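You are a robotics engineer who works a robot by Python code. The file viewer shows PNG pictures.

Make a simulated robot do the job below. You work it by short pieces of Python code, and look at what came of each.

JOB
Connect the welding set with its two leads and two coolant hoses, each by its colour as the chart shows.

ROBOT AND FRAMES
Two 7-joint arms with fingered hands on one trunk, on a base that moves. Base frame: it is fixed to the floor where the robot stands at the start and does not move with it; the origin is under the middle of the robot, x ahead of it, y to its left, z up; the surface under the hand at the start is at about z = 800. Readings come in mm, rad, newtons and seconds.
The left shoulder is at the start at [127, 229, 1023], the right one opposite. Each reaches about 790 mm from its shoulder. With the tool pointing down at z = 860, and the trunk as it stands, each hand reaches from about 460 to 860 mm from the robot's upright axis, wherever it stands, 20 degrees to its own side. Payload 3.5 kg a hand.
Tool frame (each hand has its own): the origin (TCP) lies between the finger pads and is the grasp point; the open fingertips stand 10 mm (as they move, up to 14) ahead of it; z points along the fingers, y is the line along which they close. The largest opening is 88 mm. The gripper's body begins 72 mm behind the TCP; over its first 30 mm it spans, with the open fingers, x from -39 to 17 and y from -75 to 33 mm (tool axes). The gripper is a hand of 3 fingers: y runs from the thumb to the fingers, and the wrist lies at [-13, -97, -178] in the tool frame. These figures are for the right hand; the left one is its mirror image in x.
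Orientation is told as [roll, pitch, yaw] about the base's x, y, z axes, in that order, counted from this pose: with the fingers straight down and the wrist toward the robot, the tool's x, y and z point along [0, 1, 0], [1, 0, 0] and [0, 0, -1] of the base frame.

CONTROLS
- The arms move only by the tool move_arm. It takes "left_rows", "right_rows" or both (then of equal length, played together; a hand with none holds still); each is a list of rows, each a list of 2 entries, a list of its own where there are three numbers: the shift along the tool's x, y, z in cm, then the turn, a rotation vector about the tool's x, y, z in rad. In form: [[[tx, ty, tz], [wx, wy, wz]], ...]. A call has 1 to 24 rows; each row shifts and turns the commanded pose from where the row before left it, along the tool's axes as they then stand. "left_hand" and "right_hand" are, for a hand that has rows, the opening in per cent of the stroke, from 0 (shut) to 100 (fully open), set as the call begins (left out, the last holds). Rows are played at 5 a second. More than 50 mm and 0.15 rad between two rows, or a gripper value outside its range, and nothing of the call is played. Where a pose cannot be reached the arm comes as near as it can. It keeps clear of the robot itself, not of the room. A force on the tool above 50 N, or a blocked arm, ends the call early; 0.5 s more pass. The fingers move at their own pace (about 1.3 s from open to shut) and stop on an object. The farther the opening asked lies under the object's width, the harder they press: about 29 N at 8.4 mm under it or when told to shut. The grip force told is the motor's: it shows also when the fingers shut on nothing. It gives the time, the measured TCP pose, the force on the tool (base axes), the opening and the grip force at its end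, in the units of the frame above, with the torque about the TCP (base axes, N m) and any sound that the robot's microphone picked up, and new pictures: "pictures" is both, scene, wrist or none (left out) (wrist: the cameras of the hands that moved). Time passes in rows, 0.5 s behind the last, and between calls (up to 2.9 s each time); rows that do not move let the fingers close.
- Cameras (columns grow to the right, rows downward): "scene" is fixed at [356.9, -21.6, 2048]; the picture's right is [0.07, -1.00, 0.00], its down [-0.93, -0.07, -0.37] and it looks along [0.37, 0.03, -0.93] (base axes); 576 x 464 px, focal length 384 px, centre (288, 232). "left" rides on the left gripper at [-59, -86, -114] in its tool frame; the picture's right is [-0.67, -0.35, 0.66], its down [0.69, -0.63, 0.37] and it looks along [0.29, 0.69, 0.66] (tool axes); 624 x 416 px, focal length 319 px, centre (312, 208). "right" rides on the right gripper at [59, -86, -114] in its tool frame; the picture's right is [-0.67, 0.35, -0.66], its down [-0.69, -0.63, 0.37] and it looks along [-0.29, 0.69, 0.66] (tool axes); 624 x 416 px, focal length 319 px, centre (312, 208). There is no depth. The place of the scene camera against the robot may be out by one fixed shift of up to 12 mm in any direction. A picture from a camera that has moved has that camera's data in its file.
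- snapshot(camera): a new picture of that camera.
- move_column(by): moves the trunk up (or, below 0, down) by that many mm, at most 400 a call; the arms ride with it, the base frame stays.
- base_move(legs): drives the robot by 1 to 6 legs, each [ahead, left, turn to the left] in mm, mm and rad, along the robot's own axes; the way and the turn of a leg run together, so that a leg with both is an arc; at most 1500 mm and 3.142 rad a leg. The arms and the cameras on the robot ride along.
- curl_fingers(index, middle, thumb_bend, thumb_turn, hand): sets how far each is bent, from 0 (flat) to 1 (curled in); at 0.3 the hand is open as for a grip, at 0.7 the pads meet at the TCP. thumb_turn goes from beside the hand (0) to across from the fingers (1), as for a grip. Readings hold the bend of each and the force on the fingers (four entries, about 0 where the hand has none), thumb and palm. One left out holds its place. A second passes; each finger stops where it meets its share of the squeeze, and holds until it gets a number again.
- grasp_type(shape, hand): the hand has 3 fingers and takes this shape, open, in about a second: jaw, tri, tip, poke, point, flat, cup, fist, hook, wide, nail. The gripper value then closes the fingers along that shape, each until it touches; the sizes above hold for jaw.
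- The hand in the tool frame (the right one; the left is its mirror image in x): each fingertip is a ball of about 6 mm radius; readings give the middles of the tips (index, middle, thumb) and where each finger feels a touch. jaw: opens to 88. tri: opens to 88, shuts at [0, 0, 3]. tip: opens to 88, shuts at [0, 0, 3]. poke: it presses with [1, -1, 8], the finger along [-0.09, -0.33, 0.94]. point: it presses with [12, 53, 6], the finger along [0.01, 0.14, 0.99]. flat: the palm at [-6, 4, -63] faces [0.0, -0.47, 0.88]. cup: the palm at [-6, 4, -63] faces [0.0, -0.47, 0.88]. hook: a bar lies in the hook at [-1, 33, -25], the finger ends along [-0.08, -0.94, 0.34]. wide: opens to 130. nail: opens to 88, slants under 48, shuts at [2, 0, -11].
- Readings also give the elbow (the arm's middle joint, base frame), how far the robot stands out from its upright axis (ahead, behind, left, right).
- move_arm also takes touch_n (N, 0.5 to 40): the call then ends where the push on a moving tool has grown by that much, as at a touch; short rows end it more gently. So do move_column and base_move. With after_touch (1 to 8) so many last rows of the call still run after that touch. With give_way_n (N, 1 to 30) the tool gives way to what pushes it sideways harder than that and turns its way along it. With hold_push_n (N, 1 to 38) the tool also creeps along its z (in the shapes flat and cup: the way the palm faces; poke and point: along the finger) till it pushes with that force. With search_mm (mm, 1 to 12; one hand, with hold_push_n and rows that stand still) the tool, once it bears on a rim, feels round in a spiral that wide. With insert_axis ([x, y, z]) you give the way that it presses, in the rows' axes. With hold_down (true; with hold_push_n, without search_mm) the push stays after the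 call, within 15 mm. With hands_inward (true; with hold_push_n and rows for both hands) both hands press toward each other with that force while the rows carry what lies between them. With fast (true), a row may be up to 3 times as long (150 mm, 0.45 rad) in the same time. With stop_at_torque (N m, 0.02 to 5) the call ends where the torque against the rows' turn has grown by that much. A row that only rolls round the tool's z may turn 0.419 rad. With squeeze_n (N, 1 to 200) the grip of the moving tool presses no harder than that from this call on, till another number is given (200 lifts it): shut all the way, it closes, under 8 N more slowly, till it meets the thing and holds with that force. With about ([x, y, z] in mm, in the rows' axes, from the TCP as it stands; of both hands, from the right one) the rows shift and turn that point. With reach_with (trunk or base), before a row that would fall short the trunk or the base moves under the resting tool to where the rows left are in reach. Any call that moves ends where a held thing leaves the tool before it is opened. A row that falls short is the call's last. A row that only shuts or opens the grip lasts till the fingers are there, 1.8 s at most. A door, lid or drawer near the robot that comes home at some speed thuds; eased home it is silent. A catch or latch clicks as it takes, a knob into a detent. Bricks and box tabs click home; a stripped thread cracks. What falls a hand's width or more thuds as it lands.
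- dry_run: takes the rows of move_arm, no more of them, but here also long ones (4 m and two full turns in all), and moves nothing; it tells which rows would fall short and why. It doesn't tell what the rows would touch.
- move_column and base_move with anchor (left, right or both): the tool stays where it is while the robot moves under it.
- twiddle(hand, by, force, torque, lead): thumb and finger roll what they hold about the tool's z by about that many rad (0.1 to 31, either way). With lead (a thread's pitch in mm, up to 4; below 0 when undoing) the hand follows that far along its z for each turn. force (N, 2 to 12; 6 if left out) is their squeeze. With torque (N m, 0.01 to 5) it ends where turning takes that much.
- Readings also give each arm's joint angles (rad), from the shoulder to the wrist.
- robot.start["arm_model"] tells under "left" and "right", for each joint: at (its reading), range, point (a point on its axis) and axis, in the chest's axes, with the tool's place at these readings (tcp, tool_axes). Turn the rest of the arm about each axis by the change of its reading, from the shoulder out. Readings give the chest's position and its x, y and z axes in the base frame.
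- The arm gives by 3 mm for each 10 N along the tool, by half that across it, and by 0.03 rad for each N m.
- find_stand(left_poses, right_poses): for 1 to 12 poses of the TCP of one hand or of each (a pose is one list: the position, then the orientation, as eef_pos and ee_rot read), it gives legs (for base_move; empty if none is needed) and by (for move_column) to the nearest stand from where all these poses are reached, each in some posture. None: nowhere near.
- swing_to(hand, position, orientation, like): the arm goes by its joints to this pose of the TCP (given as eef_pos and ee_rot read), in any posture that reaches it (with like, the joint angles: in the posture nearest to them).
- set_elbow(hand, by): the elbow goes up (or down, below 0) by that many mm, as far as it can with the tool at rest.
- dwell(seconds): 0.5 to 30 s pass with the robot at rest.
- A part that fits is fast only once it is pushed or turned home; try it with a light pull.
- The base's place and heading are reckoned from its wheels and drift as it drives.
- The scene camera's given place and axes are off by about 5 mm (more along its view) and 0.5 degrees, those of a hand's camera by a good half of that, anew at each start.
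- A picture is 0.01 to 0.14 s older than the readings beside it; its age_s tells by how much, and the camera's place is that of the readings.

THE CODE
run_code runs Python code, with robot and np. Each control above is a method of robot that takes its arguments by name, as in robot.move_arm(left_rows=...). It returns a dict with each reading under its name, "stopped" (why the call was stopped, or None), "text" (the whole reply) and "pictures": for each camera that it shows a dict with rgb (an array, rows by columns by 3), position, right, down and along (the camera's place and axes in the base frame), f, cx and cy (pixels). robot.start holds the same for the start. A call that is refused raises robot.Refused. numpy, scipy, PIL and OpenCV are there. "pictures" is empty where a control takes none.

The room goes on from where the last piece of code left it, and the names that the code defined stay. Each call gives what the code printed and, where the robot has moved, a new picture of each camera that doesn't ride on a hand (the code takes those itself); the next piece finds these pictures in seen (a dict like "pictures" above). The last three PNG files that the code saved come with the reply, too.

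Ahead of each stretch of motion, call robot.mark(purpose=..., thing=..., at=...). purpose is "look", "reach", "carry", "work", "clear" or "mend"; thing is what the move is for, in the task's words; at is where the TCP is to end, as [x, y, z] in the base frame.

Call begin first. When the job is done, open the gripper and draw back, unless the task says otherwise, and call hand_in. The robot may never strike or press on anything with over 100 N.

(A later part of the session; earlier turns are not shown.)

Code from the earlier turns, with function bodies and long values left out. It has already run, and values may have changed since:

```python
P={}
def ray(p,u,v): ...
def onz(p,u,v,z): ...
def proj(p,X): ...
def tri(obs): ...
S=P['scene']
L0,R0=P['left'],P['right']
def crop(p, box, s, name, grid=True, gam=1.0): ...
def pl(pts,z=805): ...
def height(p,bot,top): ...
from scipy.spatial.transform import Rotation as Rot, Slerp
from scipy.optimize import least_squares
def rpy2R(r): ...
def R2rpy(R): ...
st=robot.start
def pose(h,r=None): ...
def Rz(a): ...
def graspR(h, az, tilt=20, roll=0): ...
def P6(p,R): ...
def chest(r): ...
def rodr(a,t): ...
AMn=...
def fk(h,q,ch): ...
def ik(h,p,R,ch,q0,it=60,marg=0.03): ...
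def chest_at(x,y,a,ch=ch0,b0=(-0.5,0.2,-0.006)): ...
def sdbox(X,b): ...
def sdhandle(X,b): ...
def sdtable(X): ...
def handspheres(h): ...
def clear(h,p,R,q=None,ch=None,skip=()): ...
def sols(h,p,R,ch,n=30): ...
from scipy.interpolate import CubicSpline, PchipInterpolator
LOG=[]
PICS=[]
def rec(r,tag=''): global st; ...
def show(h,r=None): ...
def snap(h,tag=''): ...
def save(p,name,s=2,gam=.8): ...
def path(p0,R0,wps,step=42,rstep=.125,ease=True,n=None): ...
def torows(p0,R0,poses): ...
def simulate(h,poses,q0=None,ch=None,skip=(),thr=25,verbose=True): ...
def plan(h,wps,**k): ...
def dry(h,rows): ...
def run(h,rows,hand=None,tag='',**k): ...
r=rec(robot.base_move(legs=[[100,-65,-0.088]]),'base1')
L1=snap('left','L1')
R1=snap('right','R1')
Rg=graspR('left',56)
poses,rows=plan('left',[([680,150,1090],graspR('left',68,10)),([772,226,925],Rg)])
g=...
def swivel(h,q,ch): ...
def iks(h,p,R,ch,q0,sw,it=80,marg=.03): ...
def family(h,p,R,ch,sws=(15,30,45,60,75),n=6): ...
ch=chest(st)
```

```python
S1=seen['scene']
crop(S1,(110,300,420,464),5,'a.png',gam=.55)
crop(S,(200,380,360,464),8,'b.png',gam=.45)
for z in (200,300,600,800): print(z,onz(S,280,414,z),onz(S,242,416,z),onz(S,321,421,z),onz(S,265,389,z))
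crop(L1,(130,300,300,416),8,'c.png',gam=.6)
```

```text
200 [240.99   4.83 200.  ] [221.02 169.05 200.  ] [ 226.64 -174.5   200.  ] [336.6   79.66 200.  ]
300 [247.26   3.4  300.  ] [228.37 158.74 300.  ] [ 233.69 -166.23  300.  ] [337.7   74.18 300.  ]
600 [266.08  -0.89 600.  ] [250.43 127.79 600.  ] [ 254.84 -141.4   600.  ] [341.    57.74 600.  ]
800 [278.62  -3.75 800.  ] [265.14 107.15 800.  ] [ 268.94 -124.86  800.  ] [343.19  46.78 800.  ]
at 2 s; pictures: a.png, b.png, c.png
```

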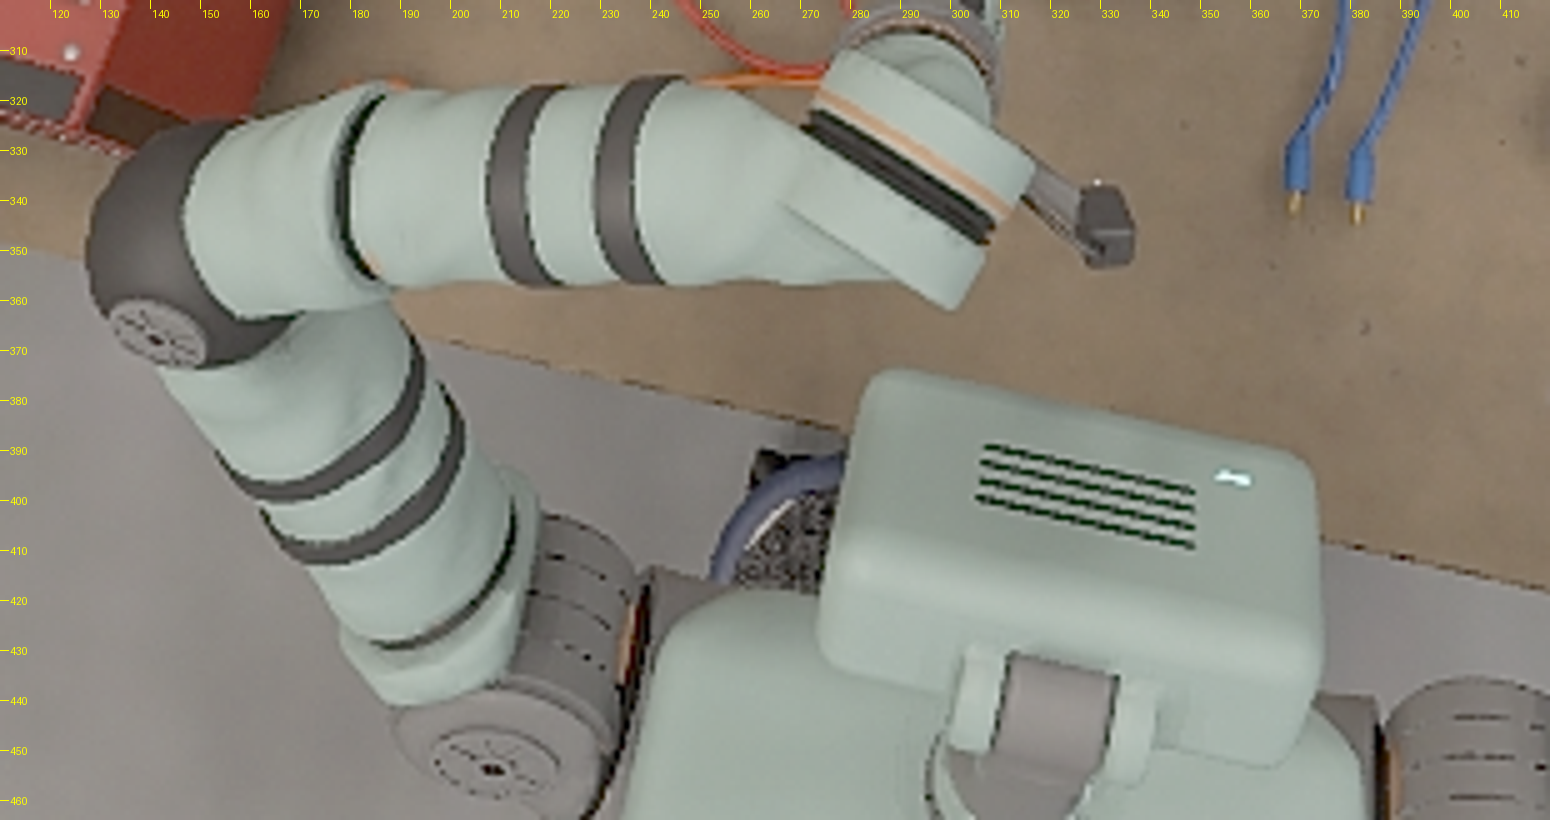

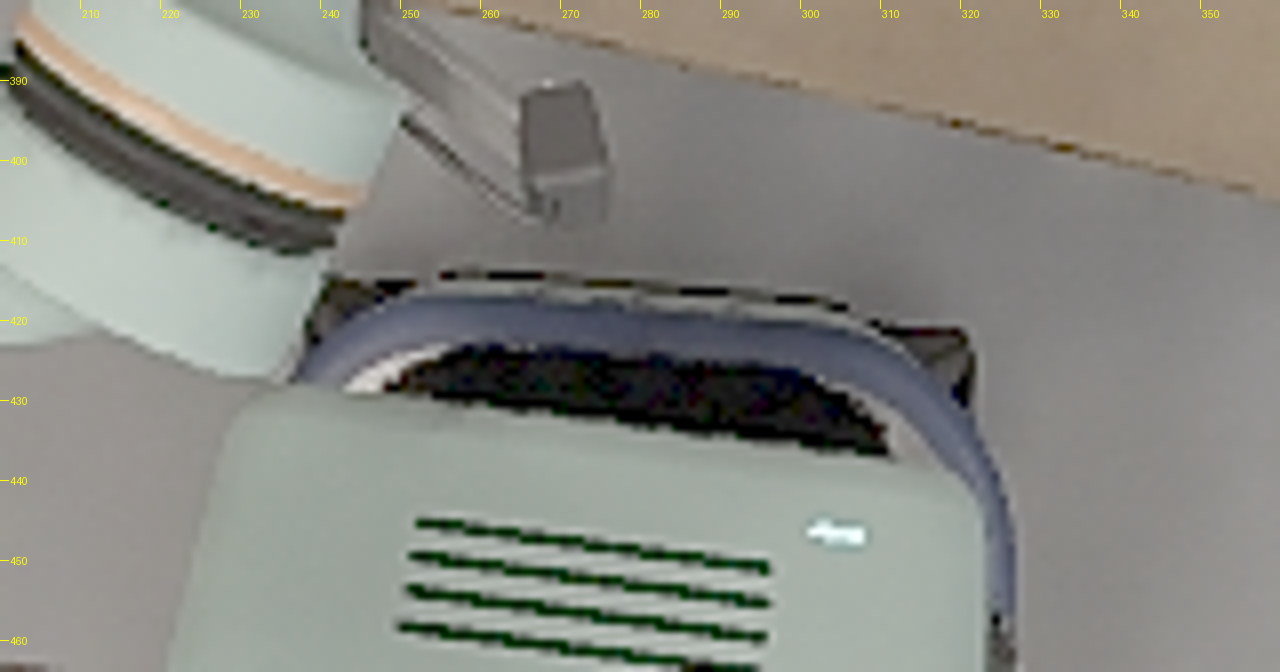

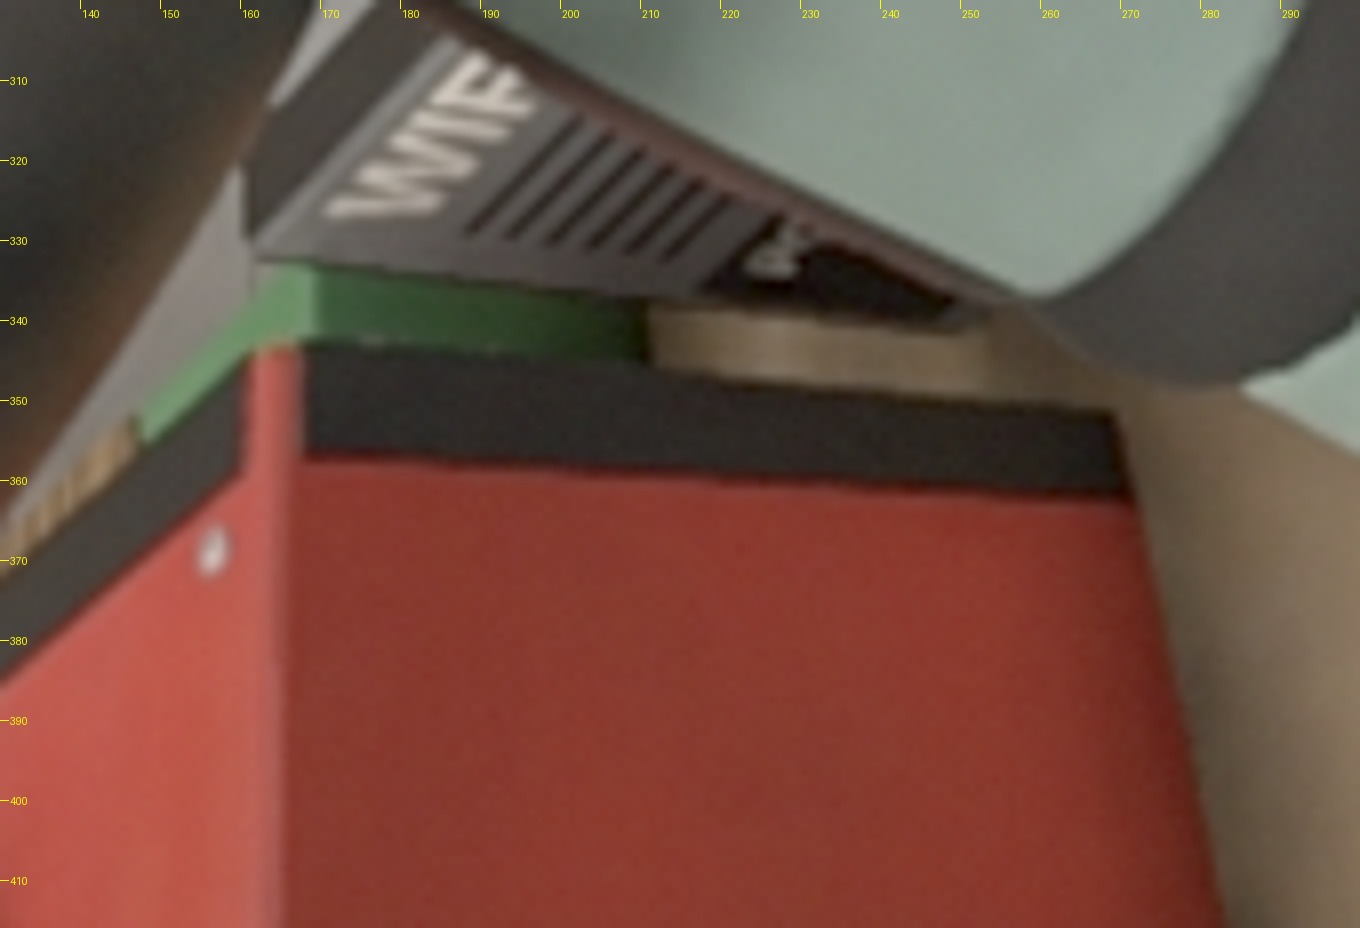

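```python
poses,rows=plan('left',[([715,175,1045],graspR('left',64,14))])
simulate('left',poses)
robot.mark(purpose='reach',thing='red coolant hose, first plug',at=[778,233,814])
run('left',rows,hand=34)
print(swivel('left',st['left_joint angles'],chest(st)))
L2=snap('left','L2'); save(L2,'a.png')
```

```text
sim n 9 err 0.0 dq 0.19 q [ 2.03  1.52 -1.13  1.75  2.03 -1.68  0.81] elbow [ 425.  376. 1111.] {}
t 4.7 stopped None | pos [712.0, 174.1, 1049.6] rot [0.241, -0.004, -0.446] F [-0.1, 0.8, 0.2] T [0.0, -0.03, 0.0] gap 29.4 grip 0.1
  tips [[-4.7, 20.1, 3.9], [9.0, 20.6, 4.3], [-0.4, -21.1, 2.2]] ff [0.0, 0.1, 0.0, 0.1, 0.0, 0.0] q [1.993, 1.517, -1.049, 1.765, 2.049, -1.733, 0.845] elbow [426.4, 375.7, 1106.2] chest [174.0, -76.9, 1000.8]
  extra {"left joints allow a turn about the tool's z of": [1.222, -2.094]}
95.36917582033423
at 5 s; pictures: scene, a.png
```

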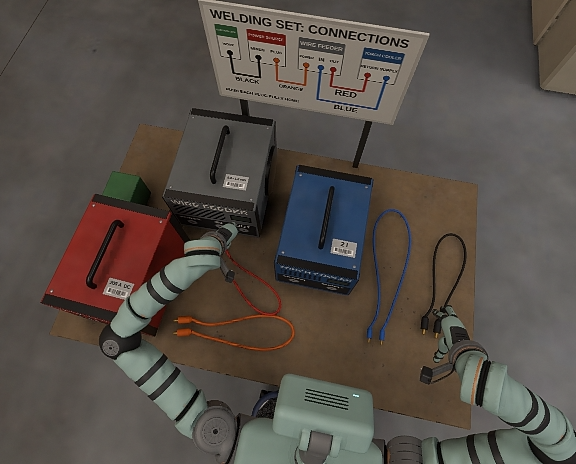

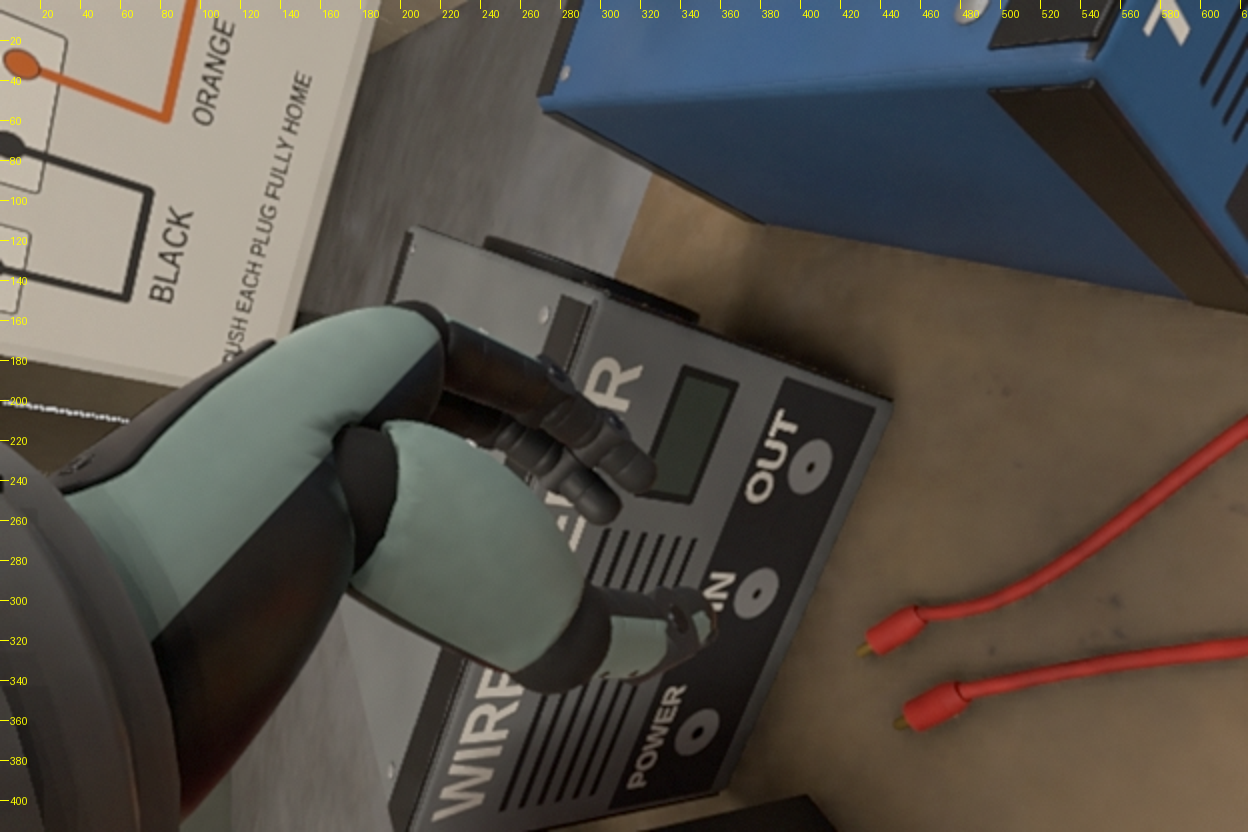

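```python
crop(L2,(400,280,520,380),10,'a.png',gam=.7)
crop(L2,(320,190,450,416),5,'b.png',gam=.7)
crop(L0,(305,225,345,265),20,'c.png',gam=.7)
ch=chest(st); p0,R0_=pose('left')
def seq(h,p,R,q,ch,legs):
    for nm,w in legs:
        ps=path(p,R,w); print(nm,end=' '); q=simulate(h,ps,q,ch,skip=('fing','thumb','palm','flange','cam','wrist'),thr=60); print('     sw',round(swivel(h,q,ch))); p,R=ps[-1]
    return q
RR=graspR('left',-7.6);RO=graspR('left',-5.4)
legs=[('grasp',[([777,232,900],Rg),([777,232,813],Rg)]),('RET',[([770,222,880],Rg),([640,110,900],graspR('left',25)),([590,20,870],RR),([610,-8,852],RR),([645,-12,852],RR)]),
('grasp2',[([610,-5,900],RR),([630,130,920],graspR('left',25)),([745,256,880],Rg),([745,256,813],Rg)]),('OUT',[([740,250,870],Rg),([770,172,850],RO),([815,167,850],RO)])]
for sw in (70,60,50,40):
    q,e=iks('left',p0,R0_,ch,st['left_joint angles'],sw); print('== sw',sw,swivel('left',q,ch),q,e,fk('left',q,ch)[2][3])
    seq('left',p0,R0_,q,ch,legs)
```

```text
== sw 70 70.00000000003531 [ 2.85  1.49 -2.18  1.75  2.11 -1.26  0.64] 1.296445050687379e-10 [ 381.4   358.31 1190.42]
grasp sim n 8 err 0.0 dq 0.14 q [ 2.27  1.43 -2.26  1.71  1.45 -0.52  0.49] elbow [ 442.  360. 1117.] {'upper': (42, 'red'), 'fore': (20, 'red')}
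     sw 54
RET sim n 15 err 0.0 dq 0.18 q [ 2.28  1.27 -1.98  2.02  2.22 -0.52 -0.72] elbow [ 472.  319. 1132.] {'upper': (49, 'red'), 'fore': (27, 'red')}
     sw 61
grasp2 sim n 14 err 0.0 dq 0.15 q [ 2.37  1.54 -2.38  1.82  1.37 -0.51  0.5 ] elbow [ 411.  382. 1122.] {'upper': (51, 'red'), 'fore': (8, 'red')}
     sw 55
OUT sim n 13 err 0.0 dq 0.27 q [ 1.83  1.22 -1.56  1.07  2.83 -1.26 -1.34] elbow [ 495.  327. 1049.] {'upper': (5, 'red'), 'fore': (-4, 'red')}
     sw 74
== sw 60 66.00614686512212 [ 2.94  1.45 -2.31  1.75  2.14 -1.19  0.6 ] 0.5484360869303929 [ 375.9   351.62 1202.47]
grasp sim n 8 err 0.0 dq 0.15 q [ 2.34  1.39 -2.38  1.7   1.44 -0.46  0.51] elbow [ 444.  352. 1128.] {'upper': (54, 'red'), 'fore': (29, 'red')}
     sw 50
RET sim n 15 err 0.0 dq 0.19 q [ 2.32  1.25 -2.04  2.02  2.26 -0.48 -0.77] elbow [ 471.  314. 1139.] {'fore': (37, 'red')}
     sw 59
grasp2 sim n 14 err 0.0 dq 0.16 q [ 2.45  1.5  -2.5   1.82  1.36 -0.45  0.53] elbow [ 414.  374. 1133.] {'fore': (18, 'red')}
     sw 51
OUT sim n 13 err 0.0 dq 0.28 q [ 1.83  1.22 -1.56  1.07  2.83 -1.26 -1.34] elbow [ 495.  327. 1049.] {'upper': (5, 'red'), 'fore': (-4, 'red')}
     sw 74
== sw 50 65.70841160461005 [ 2.94  1.45 -2.31  1.74  2.14 -1.19  0.6 ] 1.4404665179029181 [ 376.39  350.66 1203.19]
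grasp sim n 8 err 0.0 dq 0.15 q [ 2.34  1.39 -2.38  1.7   1.44 -0.46  0.51] elbow [ 444.  351. 1129.] {'upper': (54, 'red'), 'fore': (30, 'red')}
     sw 50
RET sim n 15 err 0.0 dq 0.19 q [ 2.32  1.25 -2.04  2.02  2.26 -0.48 -0.77] elbow [ 471.  314. 1139.] {'fore': (38, 'red')}
     sw 59
grasp2 sim n 14 err 0.0 dq 0.16 q [ 2.45  1.5  -2.5   1.82  1.36 -0.45  0.53] elbow [ 415.  374. 1133.] {'fore': (18, 'red')}
     sw 51
OUT sim n 13 err 0.0 dq 0.28 q [ 1.83  1.22 -1.56  1.07  2.83 -1.26 -1.34] elbow [ 495.  327. 1049.] {'upper': (5, 'red'), 'fore': (-4, 'red')}
     sw 74
== sw 40 65.40687468891834 [ 2.94  1.44 -2.32  1.74  2.14 -1.19  0.6 ] 2.34000816878165 [ 376.88  349.69 1203.91]
grasp sim n 8 err 0.0 dq 0.15 q [ 2.35  1.39 -2.39  1.7   1.44 -0.46  0.51] elbow [ 445.  351. 1129.] {'upper': (55, 'red'), 'fore': (30, 'red')}
     sw 50
RET sim n 15 err 0.0 dq 0.19 q [ 2.33  1.25 -2.04  2.02  2.27 -0.48 -0.77] elbow [ 471.  314. 1140.] {'fore': (38, 'red')}
     sw 59
grasp2 sim n 14 err 0.0 dq 0.16 q [ 2.45  1.5  -2.51  1.82  1.36 -0.45  0.53] elbow [ 415.  373. 1133.] {'fore': (19, 'red')}
     sw 51
OUT sim n 13 err 0.0 dq 0.28 q [ 1.83  1.22 -1.56  1.07  2.83 -1.26 -1.34] elbow [ 495.  327. 1049.] {'upper': (5, 'red'), 'fore': (-4, 'red')}
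     sw 74
at 5 s; pictures: a.png, b.png, c.png
```

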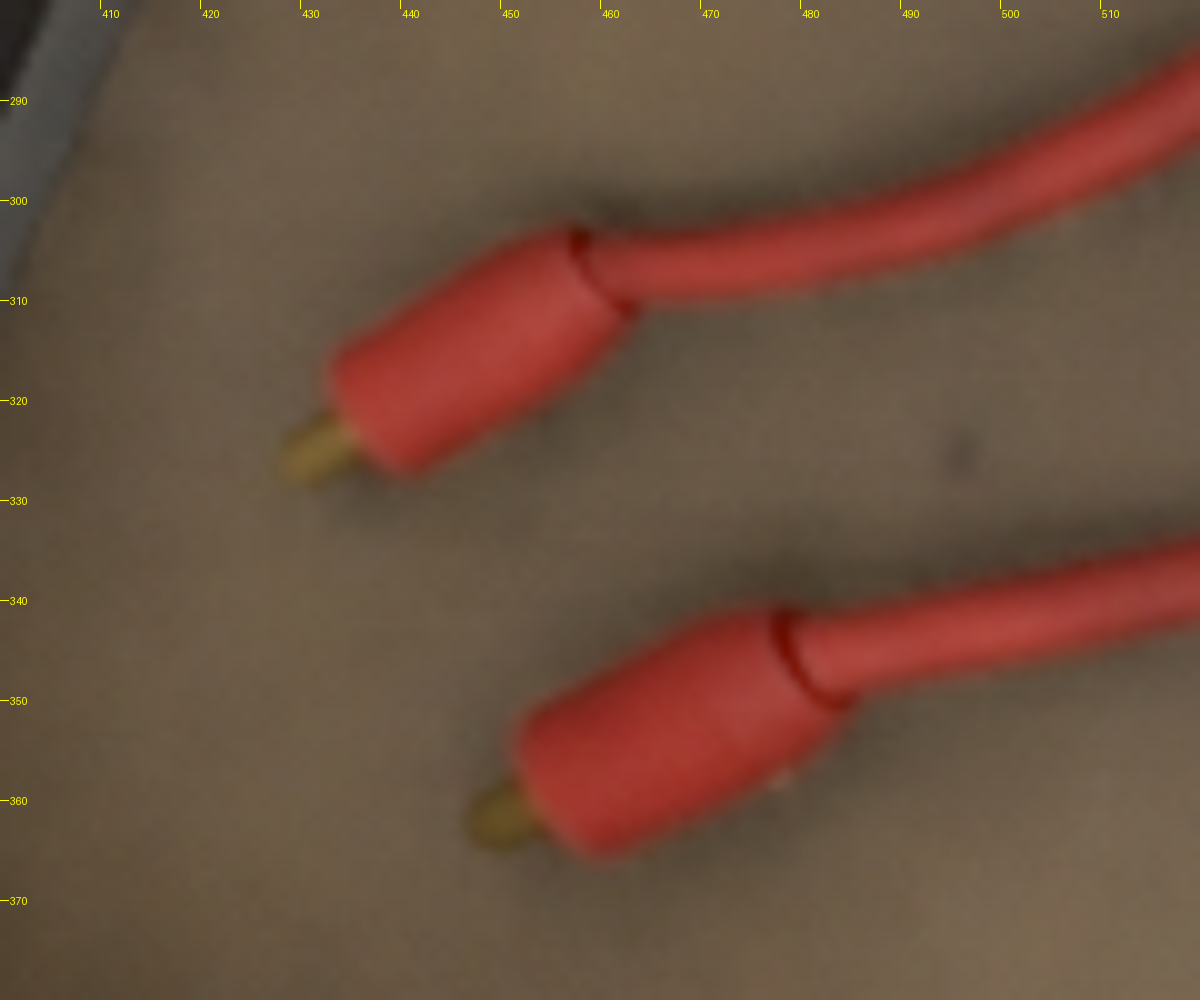

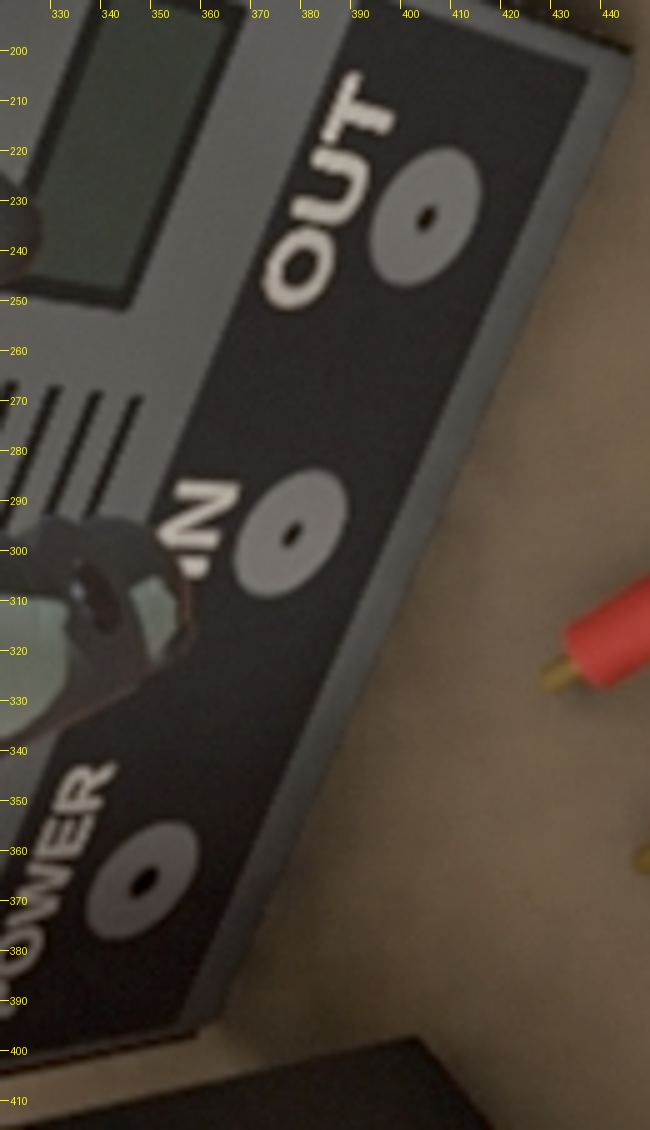

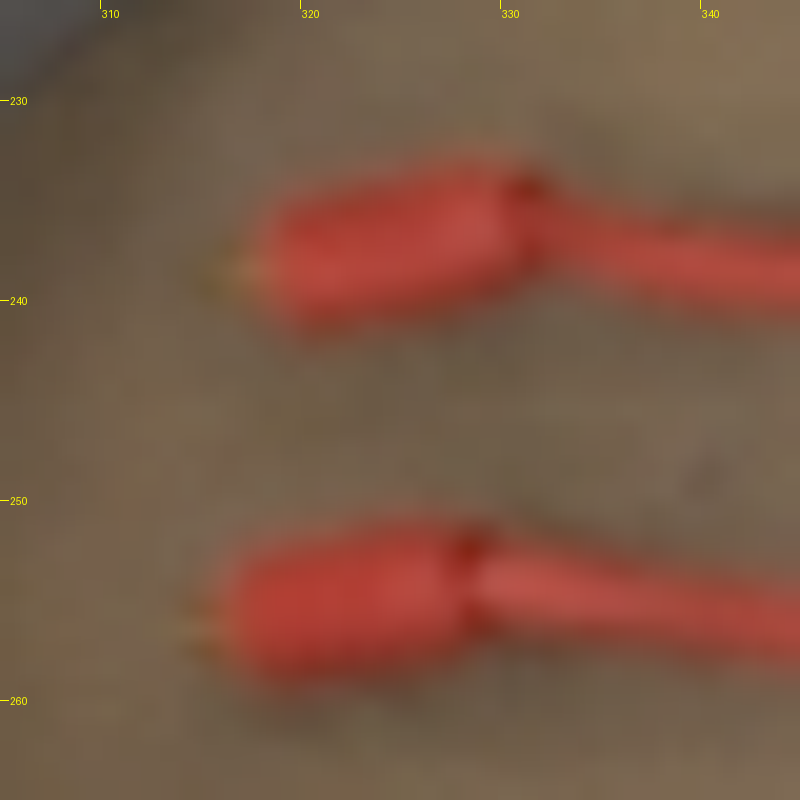

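```python
def chest_from(x,y,a,r=None):
    r=r or st; return chest_at(x,y,a,chest(r),r['robot x, y, heading'])
def anchor_sim(h,x,y,a,q=None):
    b=st['robot x, y, heading']; q=np.array(st[h+'_joint angles']) if q is None else q; p,R=pose(h)
    for t in np.linspace(0,1,8)[1:]:
        c=chest_from(b[0]+(x-b[0])*t,b[1]+(y-b[1])*t,np.degrees(b[2])+(a-np.degrees(b[2]))*t); q,e=ik(h,p,R,c,q)
    return q,c
RO_=graspR('left',97); RP=graspR('left',-5.4,20,55)
legs2=legs+[('org',[([780,170,920],RO),([640,260,930],graspR('left',50)),([529,315,880],RO_),([529,315,815],RO_)]),('POW',[([529,300,880],RO_),([640,270,890],graspR('left',45,20,20)),([780,320,852],RP),([830,345,850],RP)])]
for x,y,a in [(115,-180,-5),(115,-170,-13),(120,-220,-5),(110,-200,-13)]:
    q,c=anchor_sim('left',x,y,a); print('==',x,y,a,q,round(swivel('left',q,c)))
    seq('left',p0,R0_,q,c,legs2)
```

```text
== 115 -180 -5 [ 1.88  1.75 -1.01  1.7   2.14 -1.62  0.51] 97
grasp sim n 8 err 0.0 dq 0.17 q [ 1.37  1.68 -1.2   1.61  1.73 -0.75 -0.04] elbow [ 397.  316. 1043.] {'fore': (36, 'red')}
     sw 74
RET sim n 15 err 0.0 dq 0.18 q [ 1.55  1.61 -1.17  2.09  2.27 -0.92 -0.78] elbow [ 418.  303. 1052.] {'fore': (37, 'red')}
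     sw 80
grasp2 sim n 14 err 0.0 dq 0.13 q [ 1.35  1.8  -1.25  1.69  1.79 -0.66 -0.13] elbow [ 366.  326. 1061.] {'fore': (28, 'red')}
     sw 69
OUT sim n 13 err 0.0 dq 0.21 q [ 1.56  1.3  -1.12  0.9   2.77 -1.6  -1.33] elbow [ 488.  253. 1013.] {'upper': (58, 'red'), 'fore': (22, 'grey')}
     sw 89
org sim n 20 err 0.0 dq 0.24 q [ 1.47  2.42 -1.62  2.39  1.07 -0.86  1.14] elbow [ 195.  310. 1128.] {'fore': (34, 'grey')}
     sw 58
POW sim n 21 err 0.0 dq 0.24 q [ 1.59  1.32 -1.16  0.93  1.82 -1.55 -1.36] elbow [ 486.  255. 1020.] {'fore': (25, 'grey')}
     sw 87
== 115 -170 -13 [ 1.86  2.   -1.05  1.79  2.19 -1.59  0.49] 95
grasp sim n 8 err 0.0 dq 0.17 q [ 1.51  1.92 -1.51  1.71  1.77 -0.58 -0.09] elbow [ 404.  304. 1079.] {'fore': (45, 'red')}
     sw 64
RET sim n 15 err 0.0 dq 0.16 q [ 1.81  1.87 -1.55  2.21  2.32 -0.79 -0.9 ] elbow [ 419.  296. 1086.] {'fore': (40, 'blue')}
     sw 73
grasp2 sim n 14 err 0.0 dq 0.12 q [ 1.58  2.03 -1.63  1.78  1.84 -0.52 -0.21] elbow [ 373.  312. 1089.] {'fore': (40, 'red')}
     sw 62
OUT sim n 13 err 0.0 dq 1.06 q [ 1.17  1.5  -0.7   1.07  2.69 -1.61 -1.25] elbow [ 489.  268. 1001.] {'upper': (58, 'red'), 'fore': (22, 'grey')}
     sw 93
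org sim n 20 err 0.0 dq 0.83 q [-0.62  0.93  1.06  2.38  1.37 -1.62  0.82] elbow [168. 320. 917.] {'fore': (18, 'red')}
     sw 106
POW sim n 21 err 0.0 dq 0.26 q [-0.98  2.4   0.7   0.86  2.45 -1.12 -1.62] elbow [ 497.  213. 1089.] {'fore': (25, 'grey')}
     sw 40
== 120 -220 -5 [ 1.84  1.82 -1.01  1.64  2.18 -1.59  0.37] 97
grasp sim n 8 err 0.0 dq 0.17 q [ 1.36  1.72 -1.24  1.53  1.9  -0.7  -0.26] elbow [ 391.  280. 1049.] {}
     sw 71
RET sim n 15 err 0.0 dq 0.16 q [ 1.57  1.73 -1.25  2.08  2.42 -0.91 -0.99] elbow [ 394.  275. 1067.] {'fore': (40, 'blue')}
     sw 77
grasp2 sim n 14 err 0.0 dq 0.13 q [ 1.35  1.84 -1.31  1.6   2.   -0.62 -0.39] elbow [ 362.  287. 1066.] {'fore': (54, 'red')}
     sw 67
OUT sim n 13 err 0.0 dq 0.22 q [ 1.53  1.29 -1.07  0.76  2.81 -1.74 -1.37] elbow [ 493.  213. 1010.] {'fore': (22, 'grey')}
     sw 91
org sim n 20 err 4.3 dq 0.35 q [ 1.67  2.47 -1.79  2.28  1.16 -0.81  0.88] elbow [ 178.  273. 1105.] {'fore': (34, 'grey')}
     sw 64
POW sim n 21 err 3.7 dq 0.27 q [ 1.71  1.34 -1.46  0.8   1.98 -1.41 -1.55] elbow [ 491.  213. 1037.] {'fore': (25, 'grey')}
     sw 76
== 110 -200 -13 [ 1.83  2.03 -1.06  1.71  2.21 -1.56  0.37] 95
grasp sim n 8 err 0.0 dq 0.18 q [ 1.51  1.92 -1.54  1.61  1.96 -0.56 -0.32] elbow [ 399.  275. 1078.] {}
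     sw 63
RET sim n 15 err 0.0 dq 0.14 q [ 1.84  1.94 -1.61  2.16  2.44 -0.83 -1.05] elbow [ 397.  273. 1087.] {'fore': (40, 'blue')}
     sw 73
grasp2 sim n 14 err 0.0 dq 0.13 q [ 1.6   2.03 -1.68  1.68  2.04 -0.52 -0.45] elbow [ 369.  282. 1087.] {'fore': (56, 'blue')}
     sw 61
OUT sim n 13 err 62.7 dq 2.42 q [ 1.06  1.28 -0.15  0.9   2.44 -1.99 -1.09] elbow [500. 219. 954.] {'fore': (22, 'grey')}
     sw 122
org sim n 20 err 0.0 dq 0.36 q [-0.52  0.88  1.08  2.28  1.4  -1.66  0.67] elbow [170. 284. 890.] {'fore': (34, 'grey')}
     sw 113
POW sim n 21 err 0.0 dq 0.31 q [-1.07  2.47  0.61  0.65  2.72 -1.14 -1.82] elbow [ 505.  172. 1073.] {'fore': (25, 'grey')}
     sw 31
at 5 s; pictures: none, as the robot has not moved
```

```python
robot.mark(purpose='reach',thing='red coolant hose, first plug',at=[778,233,814])
r=rec(robot.base_move(legs=[[24,-109,0]],anchor='left'),'base2'); show('left'); print(st['robot x, y, heading'])
L3=snap('left','L3'); R3=snap('right','R3')
print(tri([(L2,460.3,307),(L0,330.8,235.9),(S,226.5,250.3)]),tri([(L2,428.8,326.3),(L0,315,238.8),(S,216.3,242.5)]))
poses,rows=plan('left',[([768,219,895],Rg)])
simulate('left',poses)
save(L3,'a.png'); save(R3,'b.png')
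```

```text
t 7.7 stopped None | pos [714.1, 170.9, 1048.5] rot [0.24, -0.003, -0.45] F [1.0, -0.3, -0.4] T [0.01, 0.05, 0.01] gap 29.4 grip 0.0
  tips [[-4.7, 20.1, 3.9], [9.0, 20.6, 4.3], [-0.4, -21.1, 2.2]] ff [0.1, 0.0, 0.0, 0.1, 0.1, 0.1] q [1.855, 1.763, -0.986, 1.695, 2.143, -1.621, 0.496] elbow [377.2, 302.3, 1101.1] chest [188.0, -190.0, 1002.3]
[115.1, -186.2, -0.091]
(array([772.35, 221.65, 797.7 ]), [array([-1.5,  0.4]), array([ 0.5, -0.4]), array([-0.1,  0.3])]) (array([799.46, 260.56, 795.94]), [array([-1.1,  0.2]), array([ 0.3, -0. ]), array([0.1, 0.1])])
sim n 6 err 0.0 dq 0.15 q [ 1.5   1.74 -1.12  1.64  1.88 -0.98 -0.01] elbow [ 384.  310. 1067.] {}
at 8 s; pictures: scene, a.png, b.png
```

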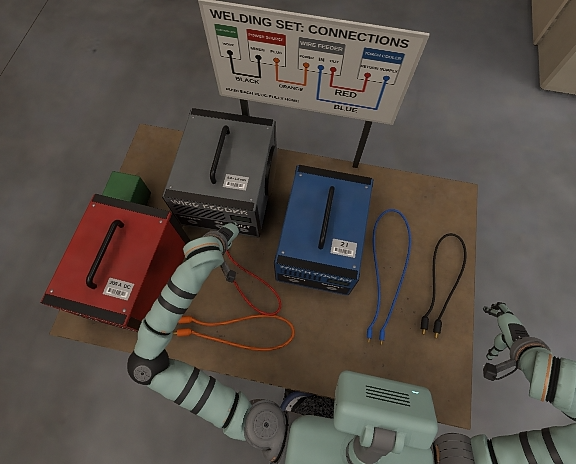

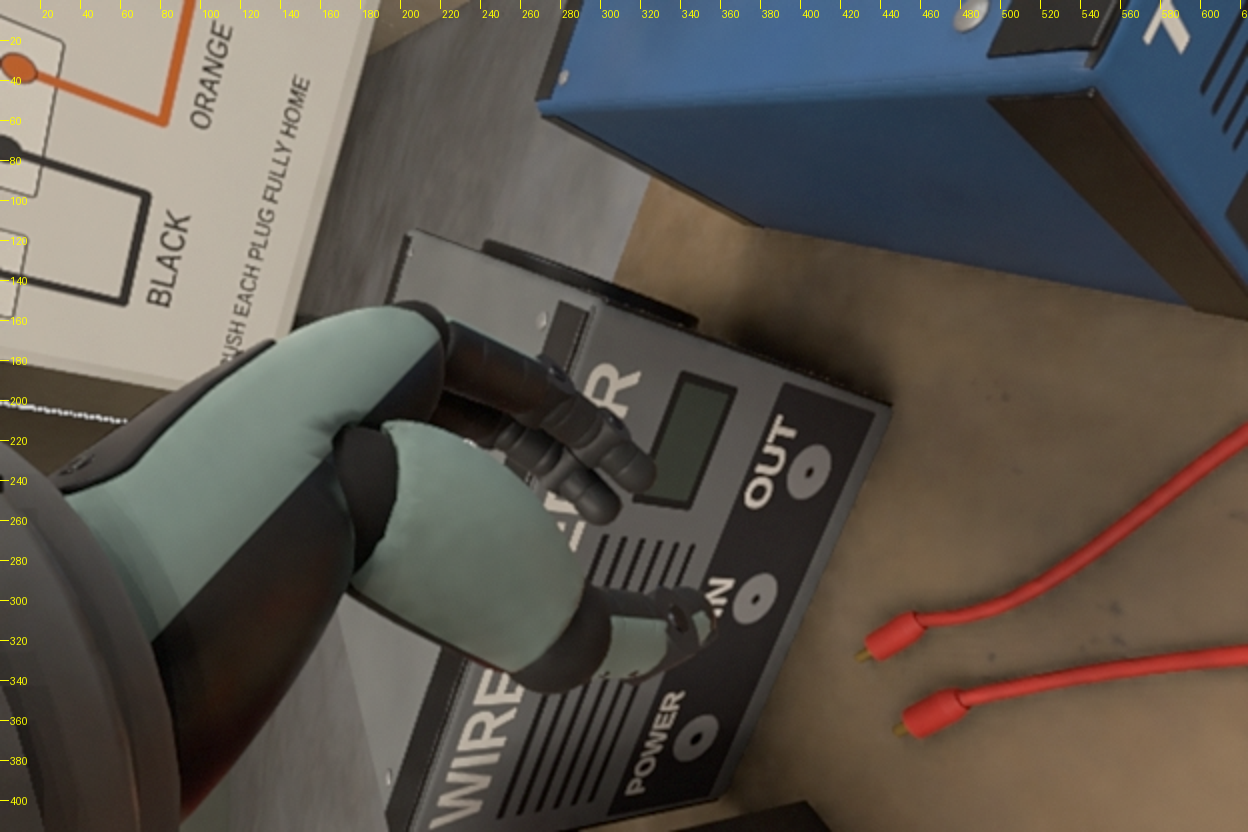

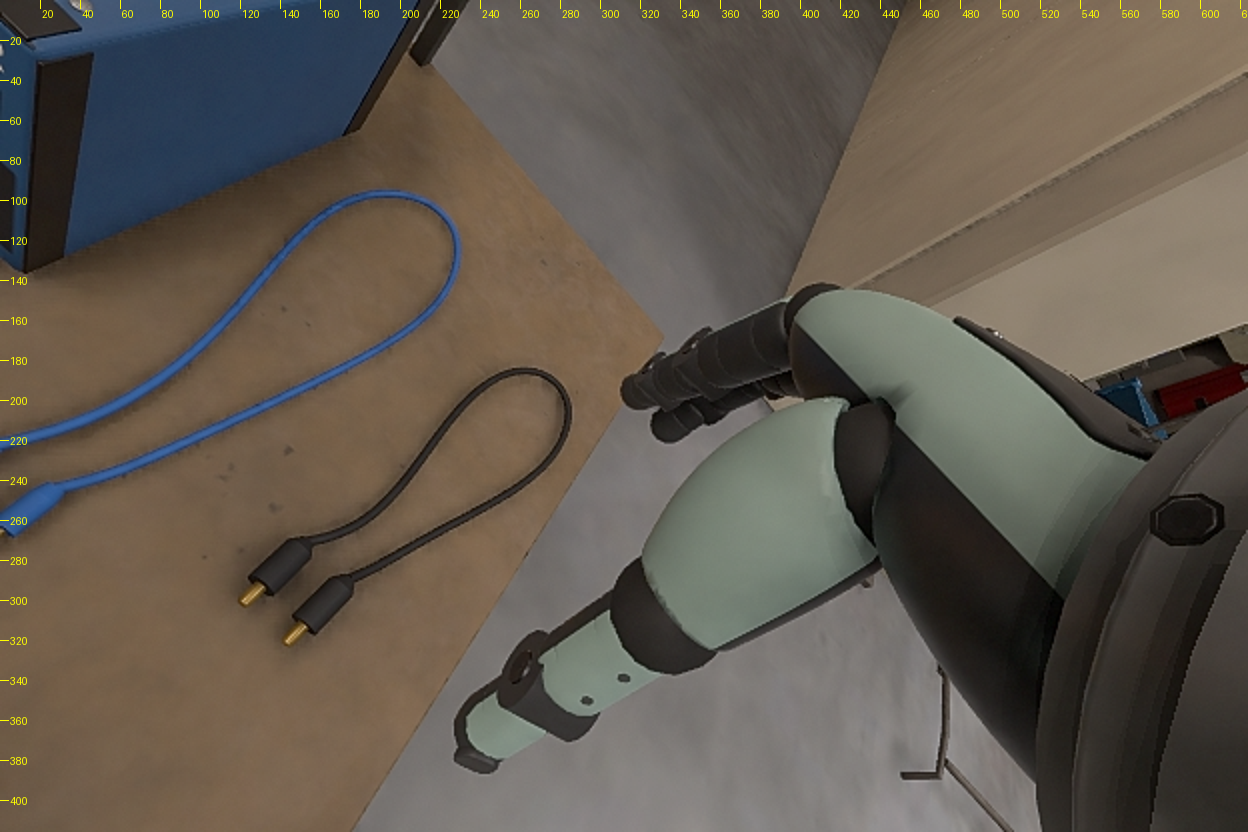

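```python
run('left',rows)
L4=snap('left','L4'); save(L4,'a.png'); crop(L4,(280,180,520,380),5,'b.png',gam=.7)
```

```text
t 9.4 stopped None | pos [769.1, 220.6, 894.7] rot [0.349, -0.002, -0.597] F [-0.1, -1.3, -0.3] T [-0.01, 0.01, 0.0] gap 29.4 grip 0.1
  tips [[-4.8, 21.5, 4.4], [9.0, 20.6, 4.3], [-0.4, -21.1, 2.2]] ff [0.1, 0.0, 0.1, 0.0, 0.0, 0.0] q [1.466, 1.752, -1.084, 1.641, 1.885, -0.986, -0.016] elbow [381.7, 310.8, 1067.5] chest [188.0, -190.1, 1002.3]
  extra {"left joints allow a turn about the tool's z of": [1.745, -1.92]}
at 9 s; pictures: scene, a.png, b.png
```

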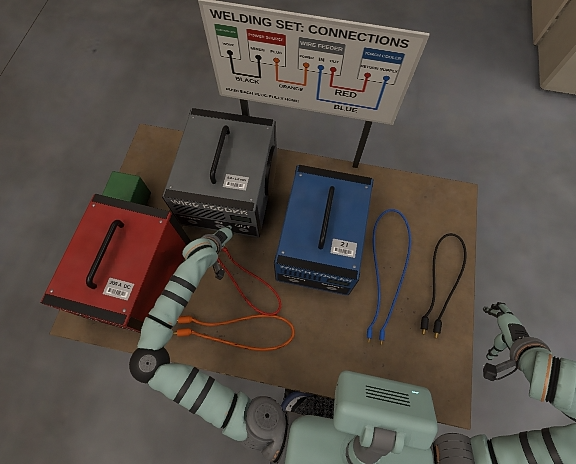

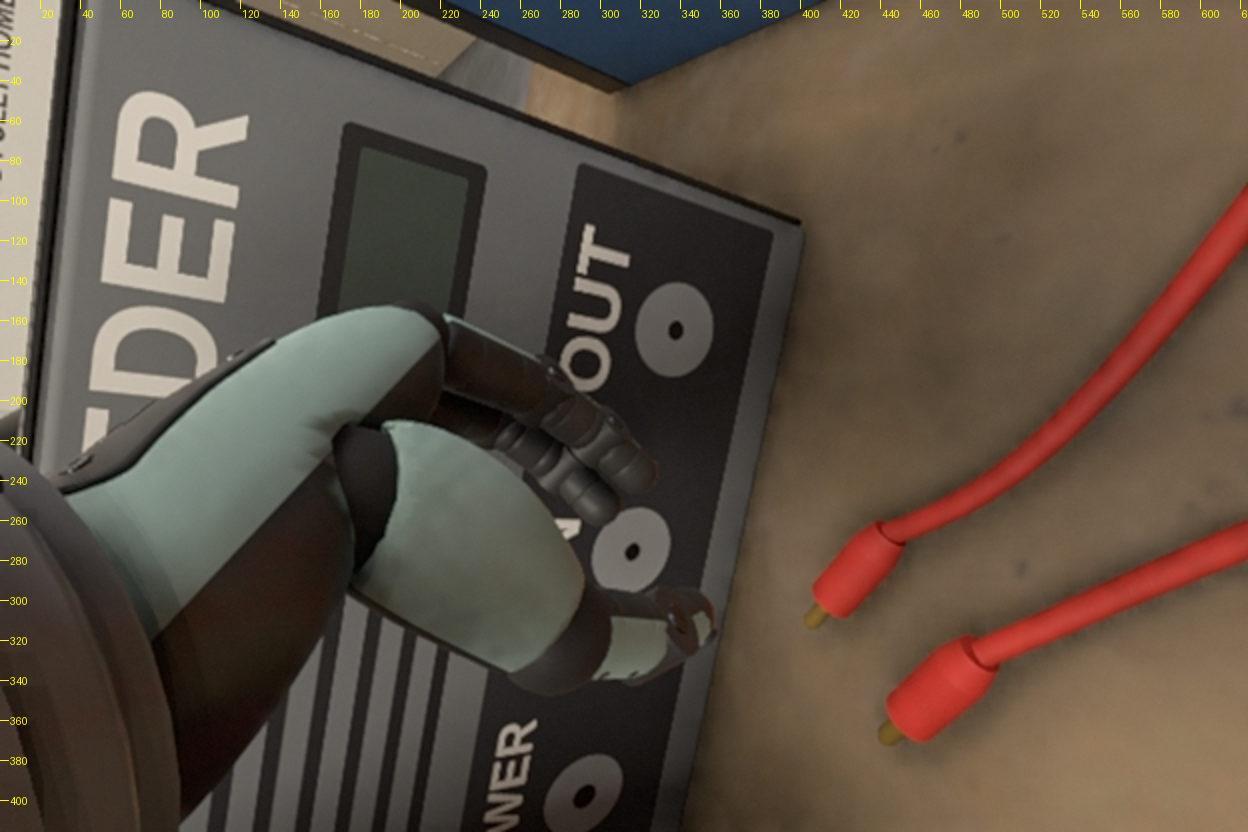

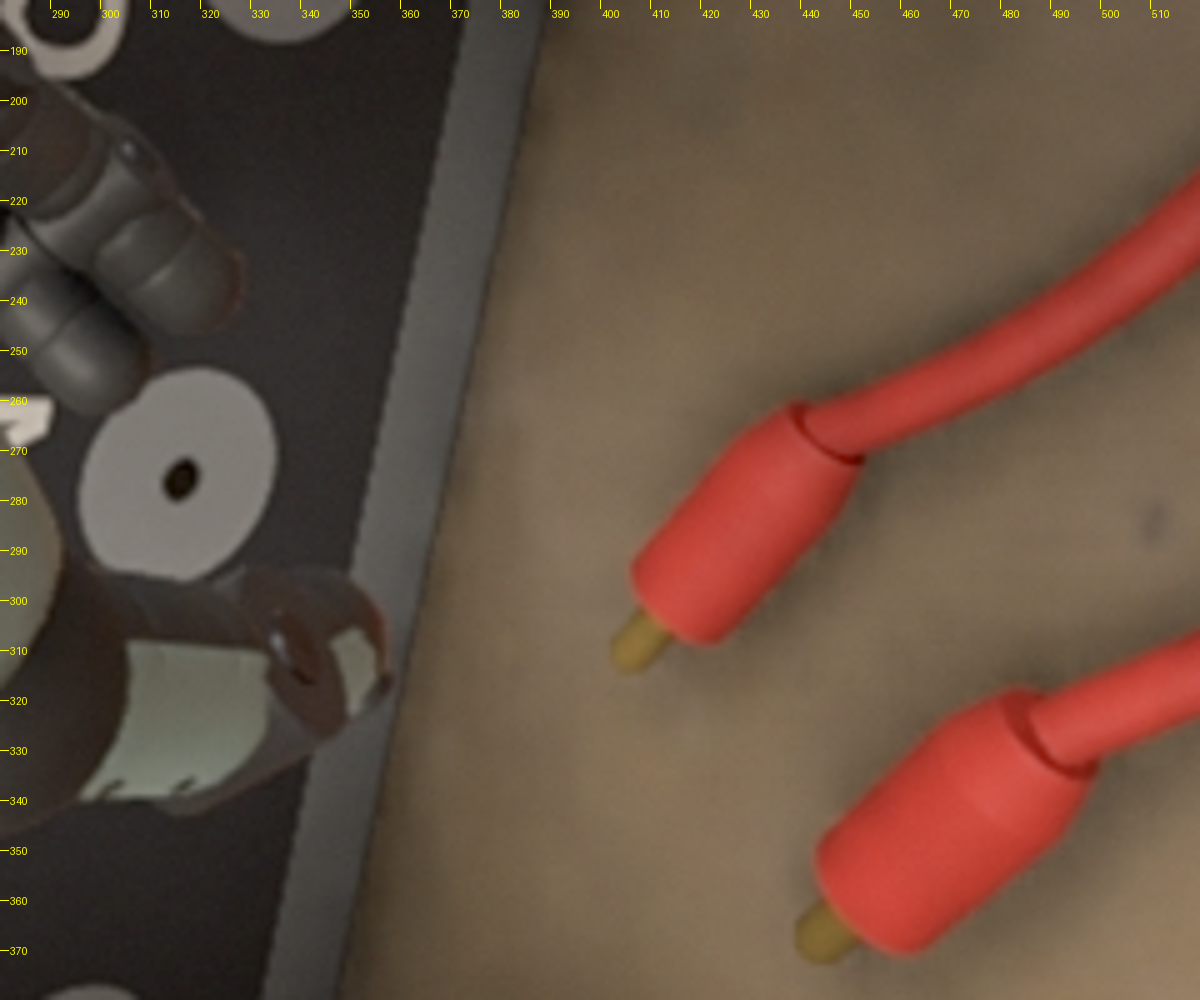

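```python
import cv2
from scipy import ndimage as ndi
def hole(p,u,v,r=5):
    g=p['rgb'].astype(float).mean(2)
    for _ in range(3):
        x0,y0=int(u-r-1),int(v-r-1); x0=max(x0,0);y0=max(y0,0); w=g[y0:int(v+r+2),x0:int(u+r+2)]
        yy,xx=np.mgrid[:w.shape[0],:w.shape[1]]; xx=xx+x0+.5; yy=yy+y0+.5
        m=np.hypot(xx-u,yy-v)<=r; bg=np.percentile(w[m],75); lo=w[m].min()
        ww=np.clip(bg-w-.25*(bg-lo),0,None)*m; u,v=(ww*xx).sum()/ww.sum(),(ww*yy).sum()/ww.sum()
    return float(u),float(v)
L0['stand']=R0['stand']=0; L1['stand']=R1['stand']=1; L2['stand']=1
for p in (L3,R3,L4): p['stand']=2
S['h']='scene'; S['stand']=0
OBS=[]
def ob(p,name,u,v,sig=.6): OBS.append((p,name,float(u),float(v),sig))
def obh(p,name,u,v,r=5):
    u,v=hole(p,u,v,r); ob(p,name,u,v,.35); return round(u,2),round(v,2)
print(obh(L0,'RET',436.8,172.8,4),obh(L0,'SUP',506,120.8,4),obh(L0,'OUT',324.8,191.6,3.5),obh(L0,'IN',299.2,215.2,3.5),obh(L0,'POW',271,240.6,3.5))
print(obh(R0,'RET',131.6,102.4,4),obh(R0,'SUP',186,164,4),obh(R1,'SUP',69.5,137,5))
print(obh(L1,'RET',417.5,269,4),obh(L1,'SUP',486.5,217,4),obh(L1,'OUT',302,275.5,3.5))
print(obh(L2,'OUT',405.3,233.6),obh(L2,'IN',378.5,296.7),obh(L2,'POW',349,366.3))
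print(obh(L3,'OUT',404.5,236),obh(L3,'IN',377.7,299),obh(L3,'POW',347.7,369))
print(obh(L4,'OUT',338,165,9),obh(L4,'IN',316.2,275.8,9),obh(L4,'POW',292,398,10))
for n,(u,v) in dict(RET=(294.3,280.2),SUP=(332,288.3),OUT=(243.6,229.8),IN=(220,226),POW=(192.6,221.8),r1tail=(226.5,250.3),r2tail=(218,259)).items(): ob(S,n,u,v,.7)
ob(L0,'r1tail',331,235.9);ob(L0,'r2tail',328.8,254);ob(L2,'r1tail',460.3,307);ob(L2,'r2tail',481.5,345.8);ob(L4,'r1tail',445.6,266.5);ob(L4,'r2tail',490,326.7)
ob(L2,'r1tip',429.6,325.7);ob(L2,'r2tip',449.3,362.2);ob(L4,'r1tip',406,310.5);ob(L4,'r2tip',444,367.3)
for p in (L0,L1,L2,L3,L4,R0,R1,R3):
    print(p['h'],p['R'].T@(p['position']-p['tcp']),p['R'].T@p['along'],p['R'].T@p['right'],[proj(p,p['tcp']+p['R']@t).round(1) for t in p['tips']])
crop(L4,(270,200,370,345),8,'a.png',gam=.6)
crop(R3,(290,160,400,240),10,'b.png',gam=.5)
```

```text
(436.66, 173.32) (506.35, 121.34) (324.82, 192.06) (298.98, 215.38) (270.82, 240.83)
(131.37, 102.64) (185.84, 164.17) (69.38, 137.35)
(417.63, 269.4) (486.45, 217.2) (302.25, 275.39)
(405.32, 233.78) (378.46, 296.97) (348.84, 366.55)
(404.83, 236.28) (377.96, 299.7) (348.09, 369.58)
(338.01, 165.34) (316.3, 276.02) (292.28, 398.66)
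left [ -60.6   -85.14 -113.14] [0.29 0.69 0.66] [-0.67 -0.35  0.66] [array([298.8, 199.9]), array([281.5, 216.7]), array([370.2, 374.3])]
left [ -59.01  -84.99 -114.86] [0.28 0.69 0.66] [-0.67 -0.35  0.65] [array([302.6, 200.2]), array([285.3, 217. ]), array([375.9, 373.6])]
left [ -59.29  -85.51 -114.3 ] [0.28 0.7  0.66] [-0.67 -0.35  0.66] [array([319.8, 235.7]), array([302.7, 252.2]), array([345.4, 306.4])]
left [ -57.84  -86.14 -113.56] [0.29 0.69 0.66] [-0.67 -0.35  0.66] [array([320.3, 231.8]), array([303.1, 248.4]), array([345.9, 302.1])]
left [ -58.13  -85.52 -113.49] [0.29 0.69 0.66] [-0.67 -0.35  0.66] [array([320.3, 231.1]), array([303.3, 249.2]), array([346.1, 303.4])]
right [  59.49  -87.41 -113.57] [-0.28  0.7   0.66] [-0.67  0.35 -0.66] [array([326.8, 197.5]), array([340.8, 213.3]), array([253.3, 368.8])]
right [  58.22  -85.34 -115.64] [-0.28  0.69  0.66] [-0.67  0.35 -0.66] [array([322. , 199.4]), array([336.1, 215.3]), array([245. , 372.3])]
right [  58.35  -86.97 -115.35] [-0.29  0.69  0.66] [-0.67  0.35 -0.66] [array([322.9, 196.7]), array([336.9, 212.5]), array([247.5, 366.9])]
at 9 s; pictures: a.png, b.png
```

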